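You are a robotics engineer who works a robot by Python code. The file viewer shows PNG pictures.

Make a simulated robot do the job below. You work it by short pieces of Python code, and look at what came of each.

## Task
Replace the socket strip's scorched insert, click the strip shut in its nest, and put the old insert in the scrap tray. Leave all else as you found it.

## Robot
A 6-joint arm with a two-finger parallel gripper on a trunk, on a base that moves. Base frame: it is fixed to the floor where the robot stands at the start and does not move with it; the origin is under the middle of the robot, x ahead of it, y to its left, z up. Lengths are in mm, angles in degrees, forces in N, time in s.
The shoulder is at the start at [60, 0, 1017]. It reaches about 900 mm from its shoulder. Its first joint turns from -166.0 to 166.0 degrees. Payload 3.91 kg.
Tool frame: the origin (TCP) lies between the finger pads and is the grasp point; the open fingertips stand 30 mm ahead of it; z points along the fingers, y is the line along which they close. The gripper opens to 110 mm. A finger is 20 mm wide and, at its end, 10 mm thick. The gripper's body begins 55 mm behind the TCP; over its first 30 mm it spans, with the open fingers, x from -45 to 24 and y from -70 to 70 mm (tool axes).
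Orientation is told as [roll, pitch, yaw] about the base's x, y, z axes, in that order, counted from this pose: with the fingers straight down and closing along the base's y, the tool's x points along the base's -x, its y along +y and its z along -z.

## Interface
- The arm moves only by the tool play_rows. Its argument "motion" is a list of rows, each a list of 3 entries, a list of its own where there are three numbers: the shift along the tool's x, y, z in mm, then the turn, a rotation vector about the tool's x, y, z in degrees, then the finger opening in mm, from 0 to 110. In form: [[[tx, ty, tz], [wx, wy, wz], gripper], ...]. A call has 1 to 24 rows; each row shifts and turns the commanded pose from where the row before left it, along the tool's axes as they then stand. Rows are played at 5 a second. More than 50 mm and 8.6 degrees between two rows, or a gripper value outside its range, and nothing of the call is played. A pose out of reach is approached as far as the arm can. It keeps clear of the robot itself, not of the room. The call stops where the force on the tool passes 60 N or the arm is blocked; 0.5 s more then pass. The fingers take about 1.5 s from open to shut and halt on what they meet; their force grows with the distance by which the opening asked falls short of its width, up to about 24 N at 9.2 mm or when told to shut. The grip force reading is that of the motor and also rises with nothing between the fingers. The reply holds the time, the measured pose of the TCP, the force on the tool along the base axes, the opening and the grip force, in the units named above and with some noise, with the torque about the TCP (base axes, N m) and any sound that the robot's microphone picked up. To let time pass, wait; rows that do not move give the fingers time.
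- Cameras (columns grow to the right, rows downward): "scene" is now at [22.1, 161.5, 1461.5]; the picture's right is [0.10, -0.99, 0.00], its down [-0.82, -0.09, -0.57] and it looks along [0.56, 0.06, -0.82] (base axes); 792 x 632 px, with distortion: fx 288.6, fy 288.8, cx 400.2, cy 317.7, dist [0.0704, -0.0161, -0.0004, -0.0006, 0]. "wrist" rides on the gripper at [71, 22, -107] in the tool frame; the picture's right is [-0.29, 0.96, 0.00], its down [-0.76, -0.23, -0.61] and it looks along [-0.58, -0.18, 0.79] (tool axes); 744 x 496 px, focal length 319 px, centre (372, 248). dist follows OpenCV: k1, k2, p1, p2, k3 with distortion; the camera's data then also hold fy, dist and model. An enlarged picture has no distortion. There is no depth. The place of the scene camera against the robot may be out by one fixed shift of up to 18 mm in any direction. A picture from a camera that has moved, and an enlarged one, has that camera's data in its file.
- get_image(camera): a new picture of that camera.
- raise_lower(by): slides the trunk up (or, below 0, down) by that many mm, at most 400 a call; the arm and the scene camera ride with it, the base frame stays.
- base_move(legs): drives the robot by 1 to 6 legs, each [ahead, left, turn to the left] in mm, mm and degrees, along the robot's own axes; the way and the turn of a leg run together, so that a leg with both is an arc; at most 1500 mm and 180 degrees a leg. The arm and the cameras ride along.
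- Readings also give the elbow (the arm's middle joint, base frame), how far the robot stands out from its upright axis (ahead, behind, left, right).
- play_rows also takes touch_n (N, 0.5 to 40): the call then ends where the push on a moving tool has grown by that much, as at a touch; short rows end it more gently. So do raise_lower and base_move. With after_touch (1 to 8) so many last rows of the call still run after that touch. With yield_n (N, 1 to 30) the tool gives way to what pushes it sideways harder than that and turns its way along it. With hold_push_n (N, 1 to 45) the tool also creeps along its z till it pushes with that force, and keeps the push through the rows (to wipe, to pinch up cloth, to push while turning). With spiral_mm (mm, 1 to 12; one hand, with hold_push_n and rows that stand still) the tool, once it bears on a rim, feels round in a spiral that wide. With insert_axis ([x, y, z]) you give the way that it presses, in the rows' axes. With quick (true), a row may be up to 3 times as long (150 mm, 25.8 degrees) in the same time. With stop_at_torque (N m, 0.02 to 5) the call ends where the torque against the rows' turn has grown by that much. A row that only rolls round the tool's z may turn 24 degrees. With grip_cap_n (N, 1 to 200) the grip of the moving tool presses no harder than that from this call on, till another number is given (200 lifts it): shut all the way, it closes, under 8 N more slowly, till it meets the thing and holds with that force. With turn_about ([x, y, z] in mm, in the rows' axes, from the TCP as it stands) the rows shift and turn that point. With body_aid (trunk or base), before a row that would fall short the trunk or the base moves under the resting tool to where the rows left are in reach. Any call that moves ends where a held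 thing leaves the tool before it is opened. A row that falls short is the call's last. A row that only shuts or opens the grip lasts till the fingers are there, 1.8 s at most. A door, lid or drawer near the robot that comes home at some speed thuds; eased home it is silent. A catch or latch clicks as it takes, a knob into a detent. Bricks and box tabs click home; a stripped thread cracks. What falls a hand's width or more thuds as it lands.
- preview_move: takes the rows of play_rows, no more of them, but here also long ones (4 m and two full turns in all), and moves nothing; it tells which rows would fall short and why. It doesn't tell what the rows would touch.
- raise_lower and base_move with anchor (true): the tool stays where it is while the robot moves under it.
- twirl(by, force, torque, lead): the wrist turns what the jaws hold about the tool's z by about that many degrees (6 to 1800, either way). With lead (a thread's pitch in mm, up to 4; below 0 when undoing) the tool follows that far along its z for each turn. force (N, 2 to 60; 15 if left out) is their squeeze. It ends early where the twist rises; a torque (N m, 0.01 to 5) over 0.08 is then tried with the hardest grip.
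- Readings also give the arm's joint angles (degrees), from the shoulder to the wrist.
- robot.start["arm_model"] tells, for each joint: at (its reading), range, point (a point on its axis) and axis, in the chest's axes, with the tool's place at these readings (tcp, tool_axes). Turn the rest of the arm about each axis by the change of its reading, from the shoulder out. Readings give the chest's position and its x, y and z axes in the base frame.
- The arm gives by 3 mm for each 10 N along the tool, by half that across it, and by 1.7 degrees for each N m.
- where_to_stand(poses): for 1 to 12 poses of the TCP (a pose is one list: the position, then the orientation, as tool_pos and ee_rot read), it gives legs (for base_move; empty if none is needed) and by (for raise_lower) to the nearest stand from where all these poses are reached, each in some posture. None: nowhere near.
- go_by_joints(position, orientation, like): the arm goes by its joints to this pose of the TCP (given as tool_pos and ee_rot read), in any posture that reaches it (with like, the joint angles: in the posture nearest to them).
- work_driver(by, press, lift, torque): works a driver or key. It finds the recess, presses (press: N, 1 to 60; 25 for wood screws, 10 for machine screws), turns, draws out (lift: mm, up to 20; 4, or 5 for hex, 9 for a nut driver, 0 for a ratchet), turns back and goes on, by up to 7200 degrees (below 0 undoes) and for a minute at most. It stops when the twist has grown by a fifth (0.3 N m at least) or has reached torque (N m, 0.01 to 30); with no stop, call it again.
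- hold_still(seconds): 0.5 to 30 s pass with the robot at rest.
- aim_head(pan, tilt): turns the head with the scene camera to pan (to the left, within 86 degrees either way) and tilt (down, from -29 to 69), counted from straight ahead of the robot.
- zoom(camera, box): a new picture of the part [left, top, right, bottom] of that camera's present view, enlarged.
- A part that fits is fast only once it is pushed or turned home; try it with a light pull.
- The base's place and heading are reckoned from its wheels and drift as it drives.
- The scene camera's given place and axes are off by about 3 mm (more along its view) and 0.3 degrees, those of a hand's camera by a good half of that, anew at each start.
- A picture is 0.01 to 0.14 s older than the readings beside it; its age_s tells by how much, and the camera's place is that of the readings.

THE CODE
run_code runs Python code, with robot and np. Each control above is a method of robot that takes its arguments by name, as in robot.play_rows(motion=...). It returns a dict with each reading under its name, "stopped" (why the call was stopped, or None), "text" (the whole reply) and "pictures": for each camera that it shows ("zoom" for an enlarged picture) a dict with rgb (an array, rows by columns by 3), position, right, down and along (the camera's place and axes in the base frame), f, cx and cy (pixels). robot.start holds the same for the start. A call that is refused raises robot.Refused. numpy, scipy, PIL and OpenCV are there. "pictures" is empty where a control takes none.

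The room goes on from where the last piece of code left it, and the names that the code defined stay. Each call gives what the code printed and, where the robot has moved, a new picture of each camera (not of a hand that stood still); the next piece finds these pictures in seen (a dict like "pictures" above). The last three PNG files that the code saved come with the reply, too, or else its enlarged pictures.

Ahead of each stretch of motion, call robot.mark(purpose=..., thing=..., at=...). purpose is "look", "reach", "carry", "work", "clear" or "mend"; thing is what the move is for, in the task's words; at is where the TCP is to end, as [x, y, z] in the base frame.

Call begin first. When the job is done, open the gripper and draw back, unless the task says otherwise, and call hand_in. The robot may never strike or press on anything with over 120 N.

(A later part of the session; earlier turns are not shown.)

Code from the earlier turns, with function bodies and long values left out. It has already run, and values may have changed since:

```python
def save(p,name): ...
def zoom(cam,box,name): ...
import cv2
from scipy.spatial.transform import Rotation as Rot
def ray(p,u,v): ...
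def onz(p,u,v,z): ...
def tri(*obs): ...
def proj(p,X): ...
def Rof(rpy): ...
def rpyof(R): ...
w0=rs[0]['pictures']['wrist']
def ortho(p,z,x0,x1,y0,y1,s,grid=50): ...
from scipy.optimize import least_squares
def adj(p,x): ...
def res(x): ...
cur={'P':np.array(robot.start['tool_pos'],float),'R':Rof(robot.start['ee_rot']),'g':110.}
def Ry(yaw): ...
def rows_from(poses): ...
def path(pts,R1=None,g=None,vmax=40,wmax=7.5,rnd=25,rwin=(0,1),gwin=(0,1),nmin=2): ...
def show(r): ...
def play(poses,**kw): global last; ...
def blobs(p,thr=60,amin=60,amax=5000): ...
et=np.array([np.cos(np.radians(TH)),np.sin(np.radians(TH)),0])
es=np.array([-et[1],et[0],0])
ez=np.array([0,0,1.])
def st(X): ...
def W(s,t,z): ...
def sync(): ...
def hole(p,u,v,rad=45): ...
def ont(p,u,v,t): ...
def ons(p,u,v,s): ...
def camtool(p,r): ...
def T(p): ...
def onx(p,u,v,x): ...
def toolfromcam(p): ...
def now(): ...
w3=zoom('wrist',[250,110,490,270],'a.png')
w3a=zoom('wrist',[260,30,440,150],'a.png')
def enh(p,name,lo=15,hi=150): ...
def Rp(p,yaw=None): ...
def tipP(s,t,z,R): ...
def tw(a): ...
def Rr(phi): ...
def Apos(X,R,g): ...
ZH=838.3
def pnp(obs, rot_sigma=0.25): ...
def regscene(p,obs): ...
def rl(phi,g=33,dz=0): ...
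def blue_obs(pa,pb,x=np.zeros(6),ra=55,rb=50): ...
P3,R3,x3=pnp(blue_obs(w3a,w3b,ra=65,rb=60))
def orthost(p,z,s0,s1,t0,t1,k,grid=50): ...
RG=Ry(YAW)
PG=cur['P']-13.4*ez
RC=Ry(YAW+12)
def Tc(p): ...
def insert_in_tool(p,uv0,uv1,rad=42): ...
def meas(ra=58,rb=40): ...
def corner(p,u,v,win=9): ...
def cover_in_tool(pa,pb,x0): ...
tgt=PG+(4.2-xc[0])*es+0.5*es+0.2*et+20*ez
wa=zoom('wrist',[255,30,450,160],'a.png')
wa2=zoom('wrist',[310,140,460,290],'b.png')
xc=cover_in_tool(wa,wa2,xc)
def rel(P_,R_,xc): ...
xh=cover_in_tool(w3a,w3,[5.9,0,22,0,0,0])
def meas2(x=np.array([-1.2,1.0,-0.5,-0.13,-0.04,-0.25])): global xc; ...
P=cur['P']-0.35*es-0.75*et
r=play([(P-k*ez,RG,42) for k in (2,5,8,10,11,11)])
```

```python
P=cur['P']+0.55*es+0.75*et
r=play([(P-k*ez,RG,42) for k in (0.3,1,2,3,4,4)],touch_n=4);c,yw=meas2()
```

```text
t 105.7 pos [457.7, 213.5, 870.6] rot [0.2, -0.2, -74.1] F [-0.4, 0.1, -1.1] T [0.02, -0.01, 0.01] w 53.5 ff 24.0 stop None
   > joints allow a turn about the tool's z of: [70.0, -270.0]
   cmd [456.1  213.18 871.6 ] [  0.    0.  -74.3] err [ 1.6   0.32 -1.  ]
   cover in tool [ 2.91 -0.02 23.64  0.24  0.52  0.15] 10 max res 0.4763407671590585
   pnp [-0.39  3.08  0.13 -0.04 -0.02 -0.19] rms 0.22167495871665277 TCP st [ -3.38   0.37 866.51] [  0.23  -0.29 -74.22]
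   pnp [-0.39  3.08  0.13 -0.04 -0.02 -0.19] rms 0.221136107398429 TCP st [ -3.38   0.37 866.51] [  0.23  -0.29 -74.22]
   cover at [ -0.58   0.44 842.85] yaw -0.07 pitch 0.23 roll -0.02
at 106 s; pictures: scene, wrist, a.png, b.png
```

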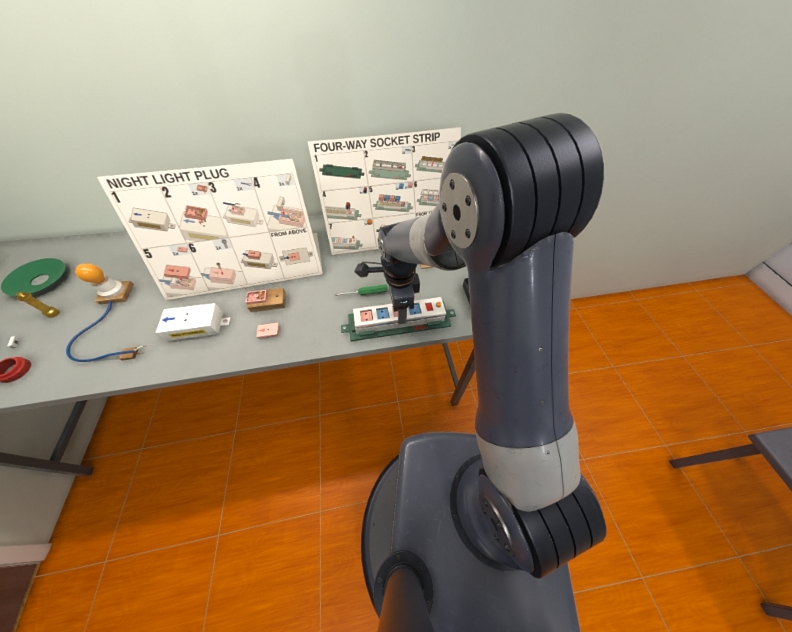

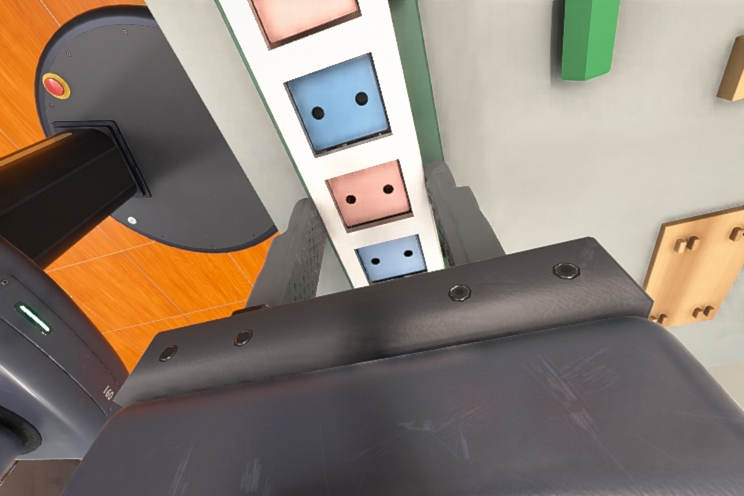

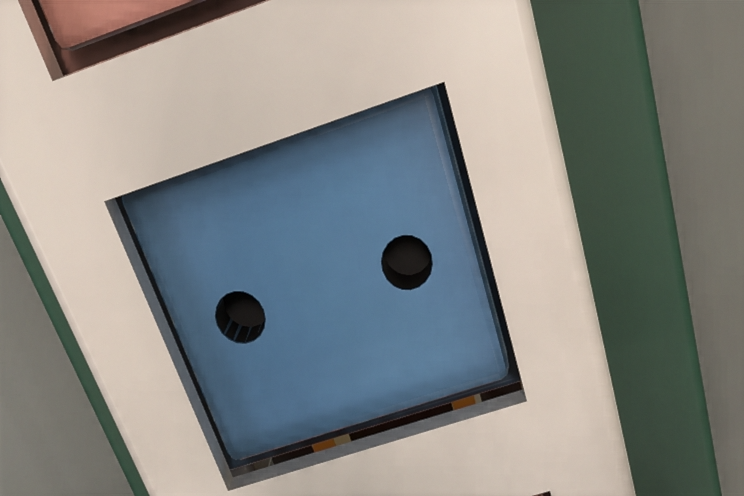

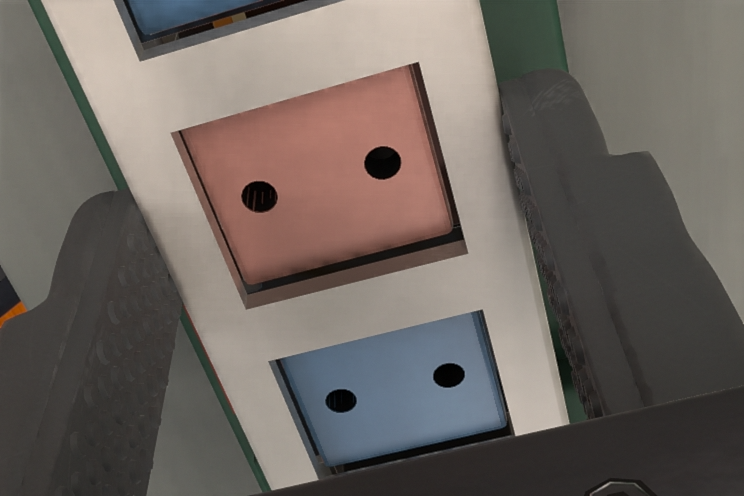

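```python
P=cur['P']+0.55*es-0.3*et;PS=P.copy()
r=play([(P-k*ez,RG,42) for k in (0.2,0.8,1.6,2.4,3.2,4,4.8,5.6,5.6)],touch_n=5);c,yw=meas2()
sa=zoom('scene',[340,270,460,360],'c.png')
```

```text
t 107.7 pos [456.7, 213.8, 864.4] rot [0.2, -0.2, -74.1] F [0.4, 0.1, 0.4] T [-0.03, 0.06, -0.02] w 53.5 ff 24.4 stop None
   > joints allow a turn about the tool's z of: [70.0, -270.0]
   cmd [455.66 213.63 866.  ] [  0.    0.  -74.3] err [ 1.04  0.17 -1.6 ]
   cover in tool [ 2.91 -0.02 23.64  0.22  0.55  0.16] 10 max res 0.5493673374852506
   pnp [ 0.05  0.21  1.09 -0.07 -0.03 -0.22] rms 0.3679842110249243 TCP st [ -2.45  -0.16 861.83] [  0.2   -0.32 -74.2 ]
   pnp [ 0.05  0.21  1.09 -0.07 -0.03 -0.22] rms 0.3664117436051473 TCP st [ -2.45  -0.16 861.83] [  0.2   -0.32 -74.2 ]
   cover at [  0.33  -0.1  838.16] yaw -0.06 pitch 0.22 roll -0.02
at 108 s; pictures: scene, wrist, a.png, b.png, c.png
```

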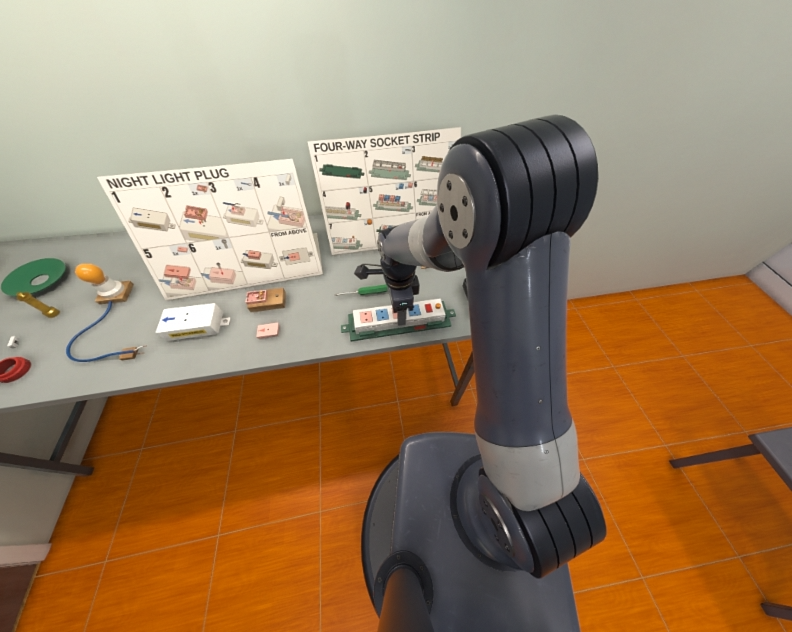

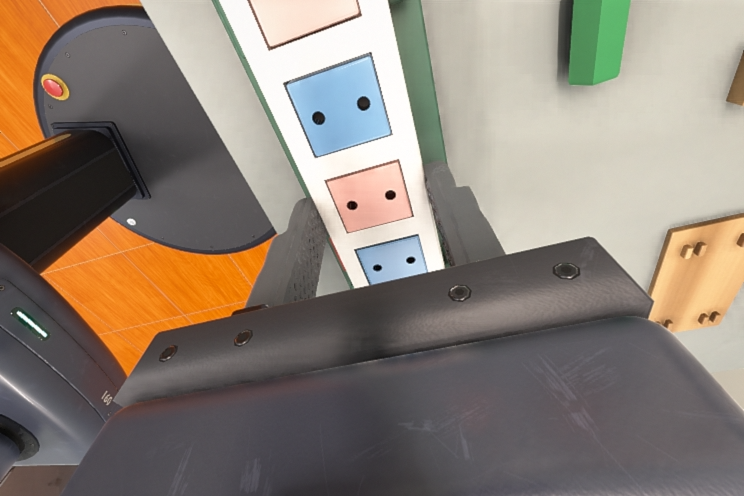

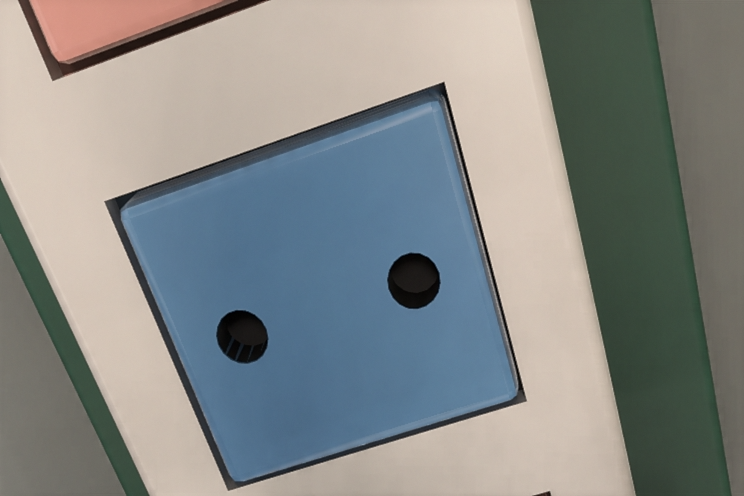

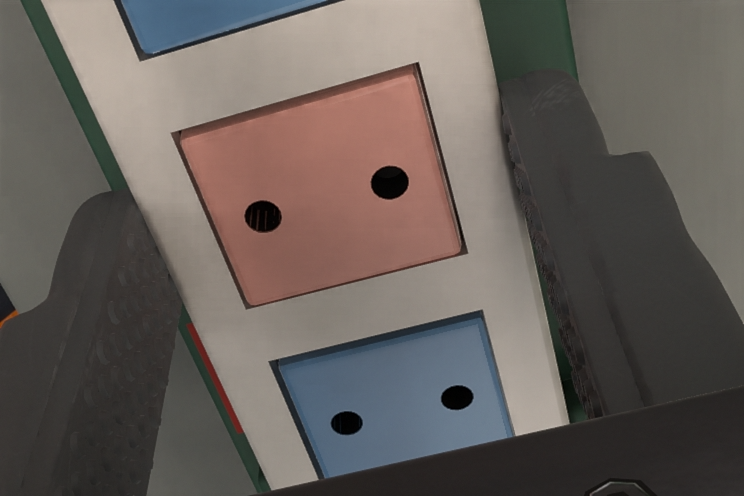

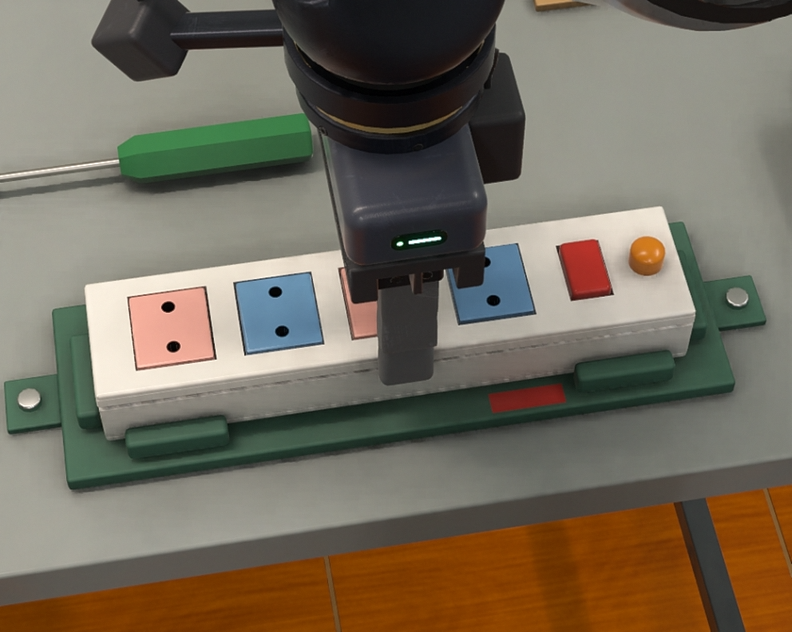

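```python
P=cur['P'].copy();PH=P-1.3*ez
robot.mark(purpose='work',thing="socket strip's cover",at=list(PH))
r=play([(P-k*ez,RG,42) for k in (1,2,3,4,5,6,7,8,8,8)],touch_n=32);c,yw=meas2()
sa=zoom('scene',[340,270,460,360],'c.png')
```

```text
t 109.9 pos [455.8, 214.4, 864.5] rot [0.1, -0.3, -74.1] F [-1.7, -0.4, 17.0] T [-0.14, 0.22, 0.01] w 53.5 ff 24.7 stop None
   > mean force: [-1.2, -0.84, 16.96]
   > joints allow a turn about the tool's z of: [70.0, -270.0]
   > heard: snap
   cmd [455.66 213.63 858.  ] [  0.    0.  -74.3] err [0.14 0.77 6.5 ]
   cover in tool [ 2.91 -0.03 23.66  0.21  0.54  0.17] 10 max res 0.5866916842355749
   pnp [ 0.15  0.34  0.32 -0.08 -0.03 -0.21] rms 0.4004867670115102 TCP st [ -2.61   0.07 860.29] [  0.01  -0.44 -74.3 ]
   pnp [ 0.15  0.34  0.32 -0.08 -0.03 -0.21] rms 0.3986271005260126 TCP st [ -2.61   0.07 860.29] [  0.01  -0.44 -74.3 ]
   cover at [  0.12   0.04 836.61] yaw -0.18 pitch 0.09 roll -0.20
at 110 s; pictures: scene, wrist, a.png, b.png, c.png
```

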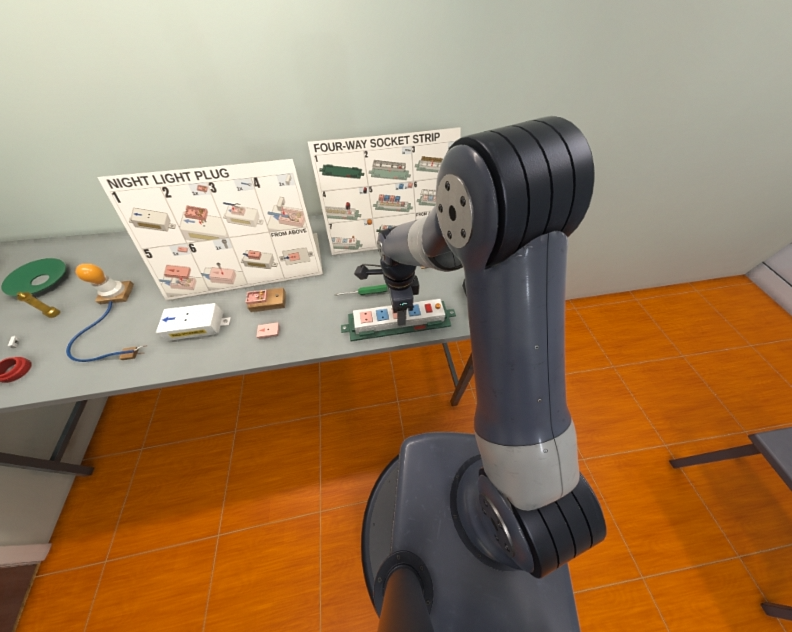

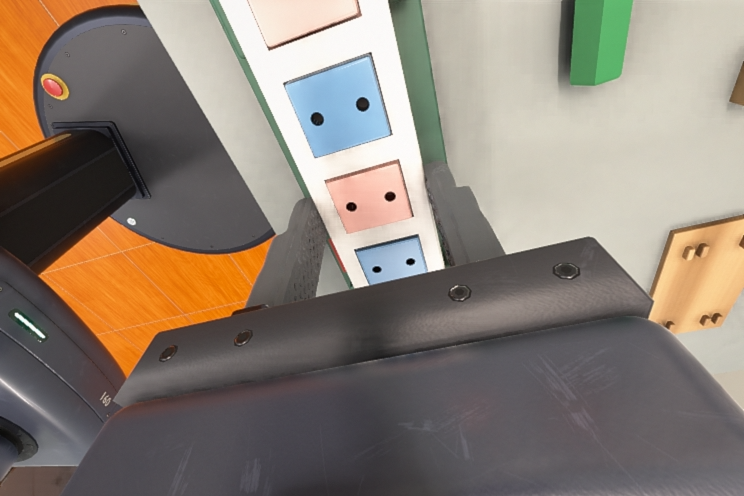

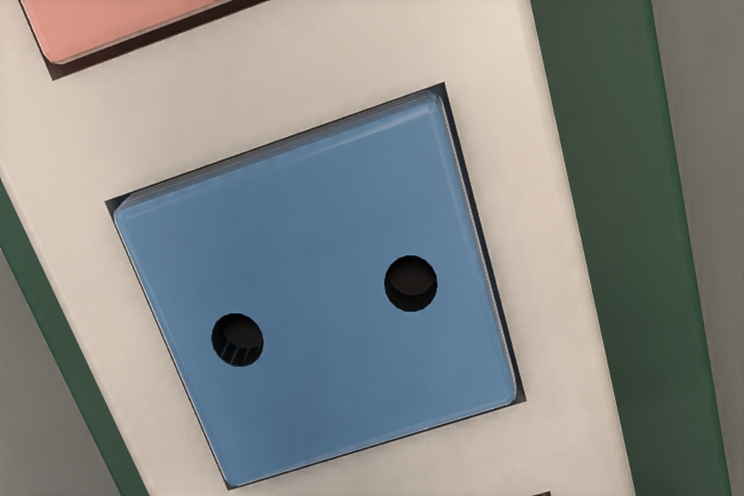

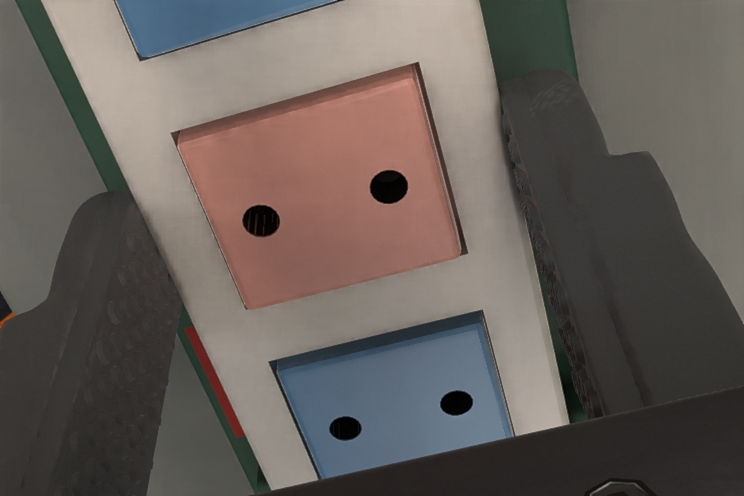

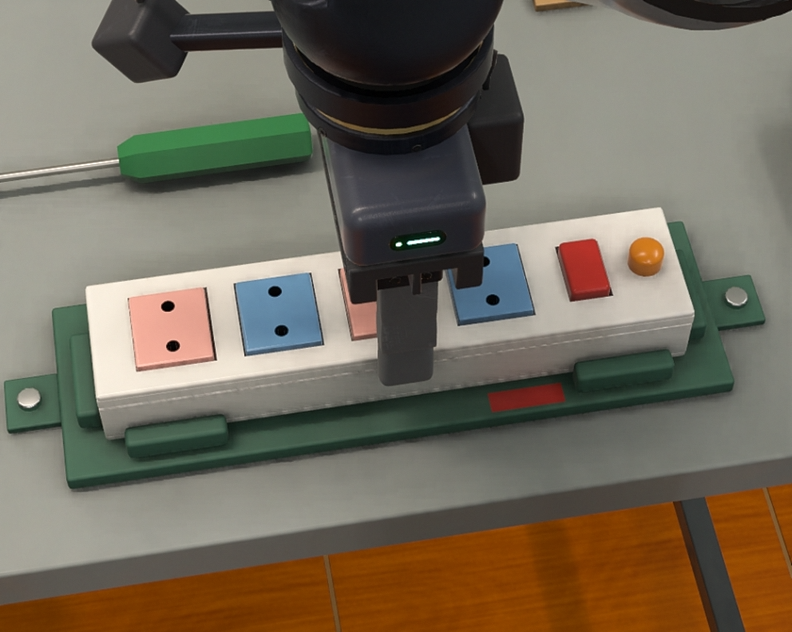

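```python
r=play([(PH+k*ez,RG,42) for k in (-4,-1.5,0.5,2,3.5,3.5,3.5,3.5)]);c,yw=meas2()
sa=zoom('scene',[340,270,460,360],'c.png')
```

```text
t 111.6 pos [454.7, 214.8, 866.1] rot [0.2, -0.3, -74.1] F [0.8, 0.2, -2.6] T [-0.04, -0.01, 0.0] w 53.5 ff 24.1 stop None
   > mean force: [0.2, 0.26, -2.16]
   > joints allow a turn about the tool's z of: [70.0, -270.0]
   cmd [455.66 213.63 868.2 ] [  0.    0.  -74.3] err [-0.96  1.17 -2.1 ]
   cover in tool [ 2.91 -0.02 23.64  0.22  0.51  0.16] 10 max res 0.5146825703913009
   pnp [-0.24  0.43 -2.37 -0.08 -0.02 -0.21] rms 0.4098774423905563 TCP st [ -2.6   -0.01 860.32] [  0.22  -0.45 -74.3 ]
   pnp [-0.24  0.43 -2.37 -0.08 -0.02 -0.21] rms 0.4105164815130663 TCP st [ -2.6   -0.01 860.32] [  0.22  -0.45 -74.29]
   cover at [  0.13   0.06 836.66] yaw -0.16 pitch 0.06 roll 0.00
at 112 s; pictures: scene, wrist, a.png, b.png, c.png
```

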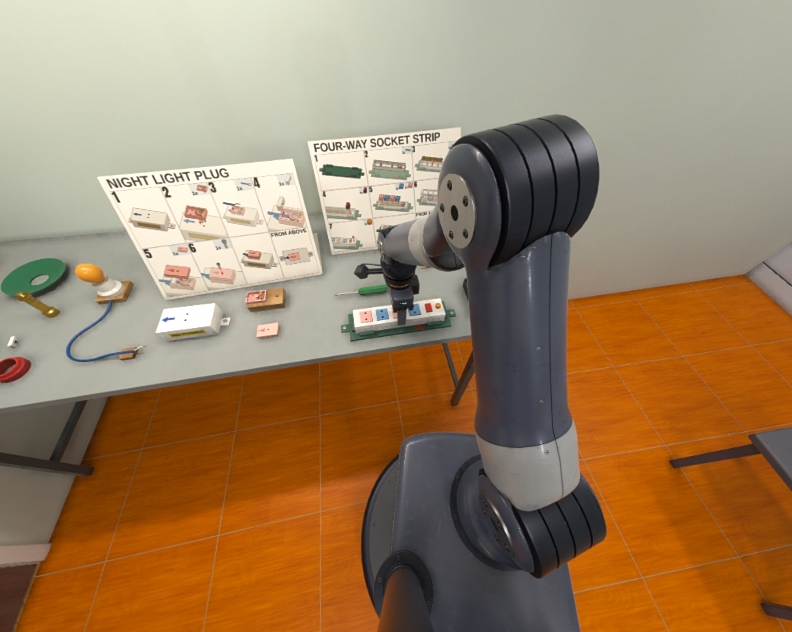

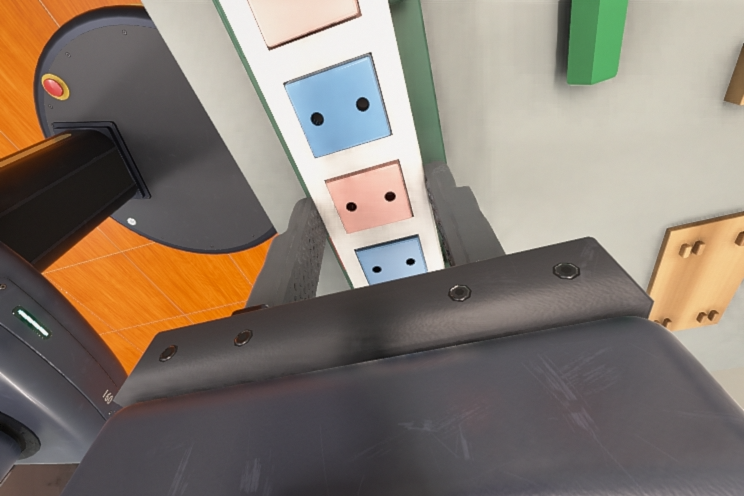

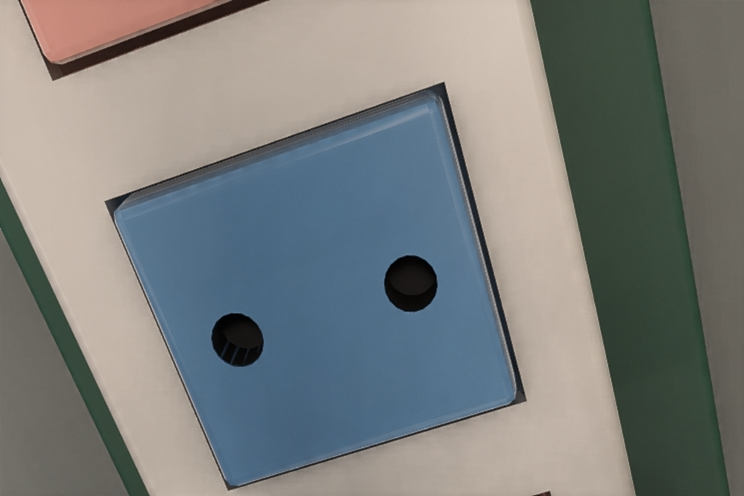

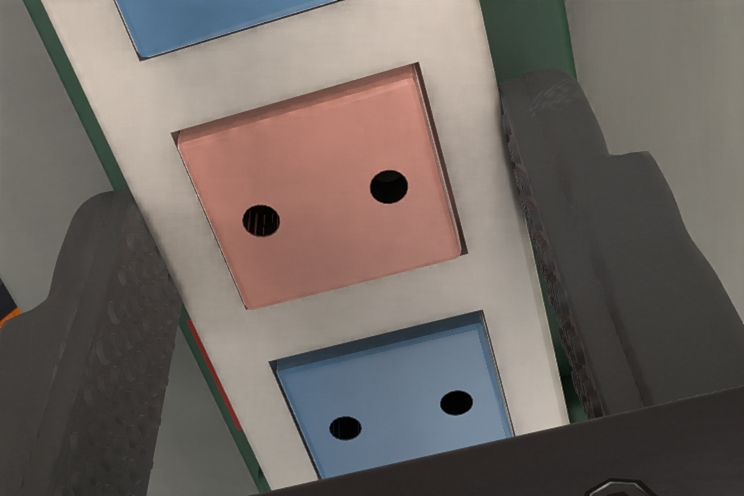

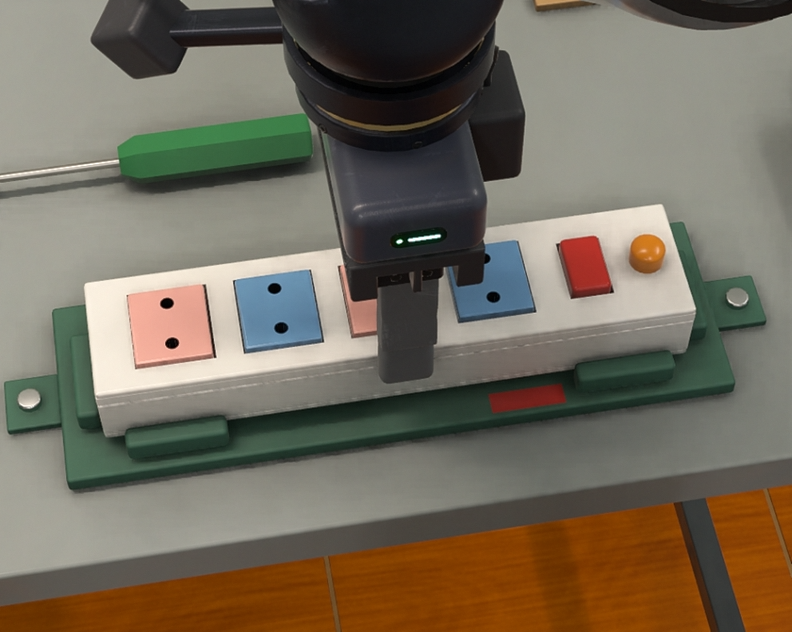

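```python
robot.mark(purpose='carry',thing='socket strip',at=list(PH))
r=play([(PH+k*ez,RG,42) for k in (2,1,0,-0.6,-0.6)])
tgt=W(-70,0,1000)
robot.mark(purpose='clear',thing='socket strip',at=list(tgt))
r=play([(cur['P'],RG,68)])
r=play(path([PH+80*ez,tgt],RG,110,vmax=34,rnd=40,gwin=(0.1,0.8)))
a=zoom('scene',[335,275,465,355],'a.png');b=zoom('scene',[220,210,530,380],'b.png');c=zoom('wrist',[250,0,500,290],'c.png')
```

```text
t 112.7 pos [457.3, 213.2, 864.2] rot [0.0, -0.3, -74.2] F [-0.6, 0.5, 1.2] T [-0.05, 0.06, -0.01] w 53.5 ff 24.3 stop None
   > joints allow a turn about the tool's z of: [70.0, -270.0]
   cmd [455.66 213.63 864.1 ] [  0.    0.  -74.3] err [ 1.64 -0.43  0.1 ]
t 113.5 pos [456.2, 213.7, 863.1] rot [0.2, -0.4, -74.2] F [0.2, 0.1, -0.2] T [0.02, 0.02, 0.0] w 68.3 ff 0.1 stop None
   > mean force: [0.03, 0.26, 0.5]
   > joints allow a turn about the tool's z of: [70.0, -270.0]
   cmd [455.66 213.63 864.1 ] [  0.    0.  -74.3] err [ 0.54  0.07 -1.  ]
t 115.4 pos [472.5, 148.7, 1000.9] rot [0.3, -0.3, -74.1] F [-0.9, -0.6, -1.1] T [-0.02, 0.0, -0.02] w 110.1 ff 0.0 stop None
   > joints allow a turn about the tool's z of: [70.0, -260.0]
   cmd [ 473.34  147.41 1000.  ] [  0.    0.  -74.3] err [-0.84  1.29  0.9 ]
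at 115 s; pictures: scene, wrist, a.png, b.png, c.png
```

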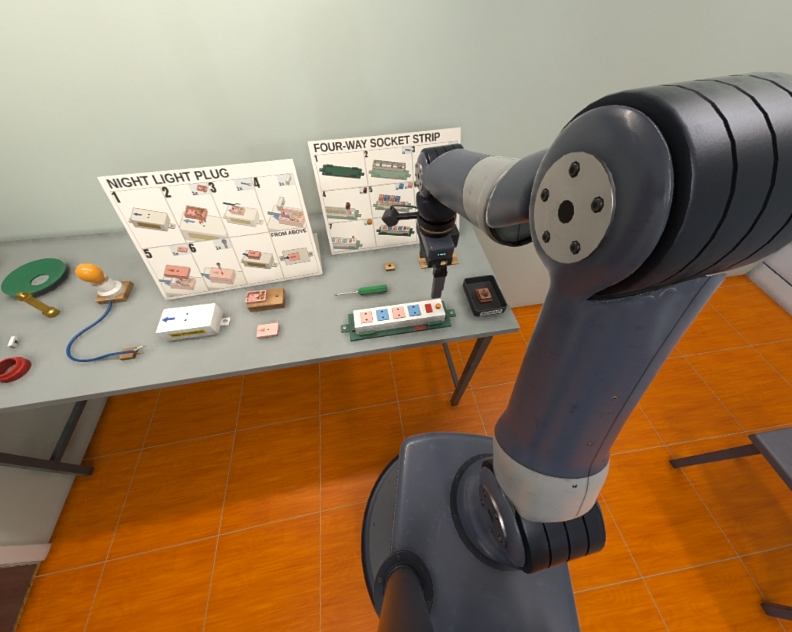

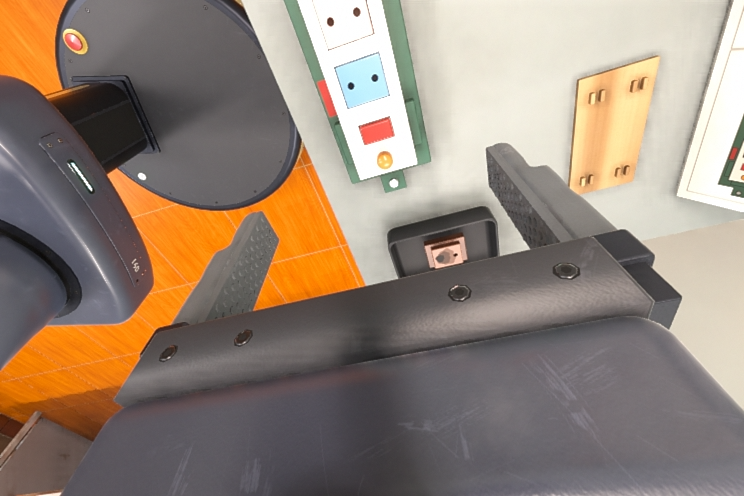

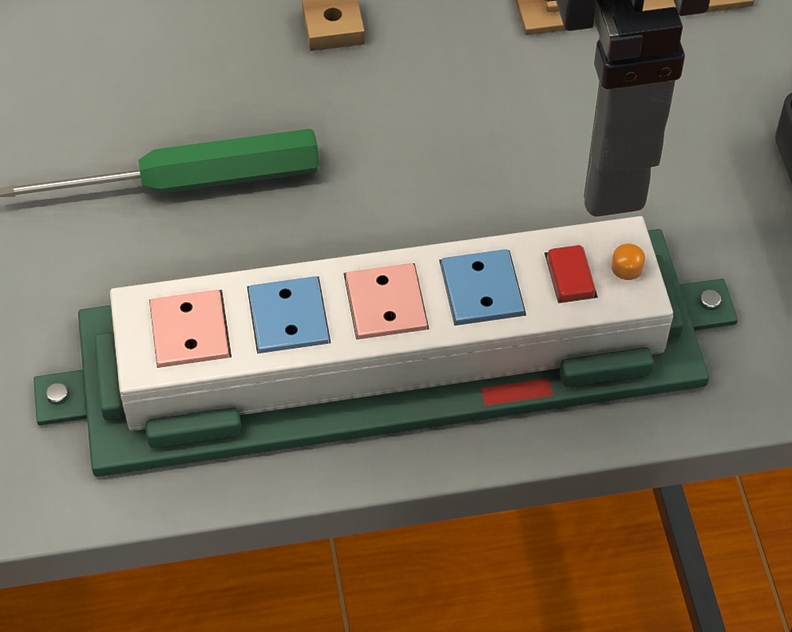

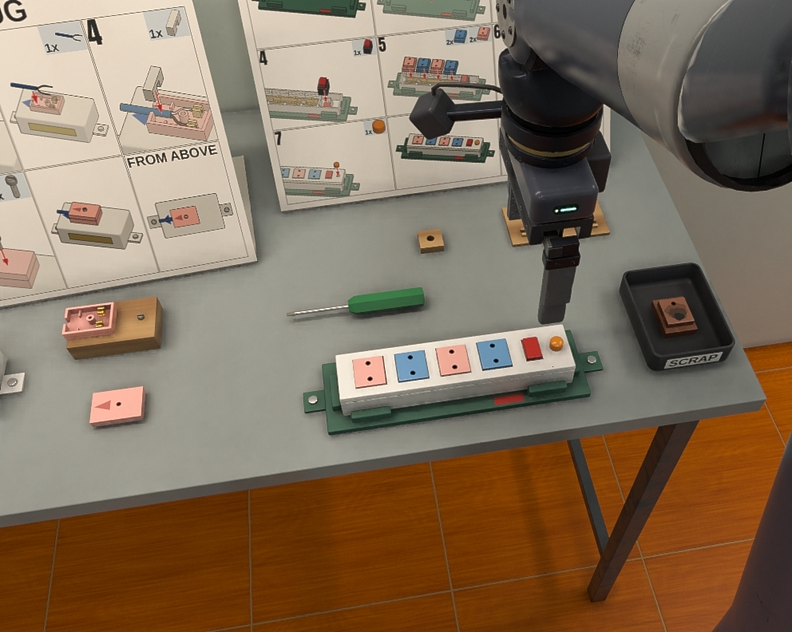

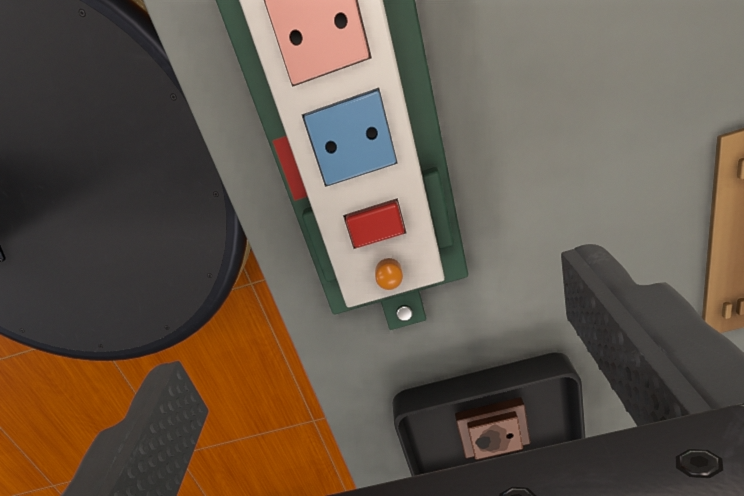

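Request:
hand_in()

```text
Handed in.
```

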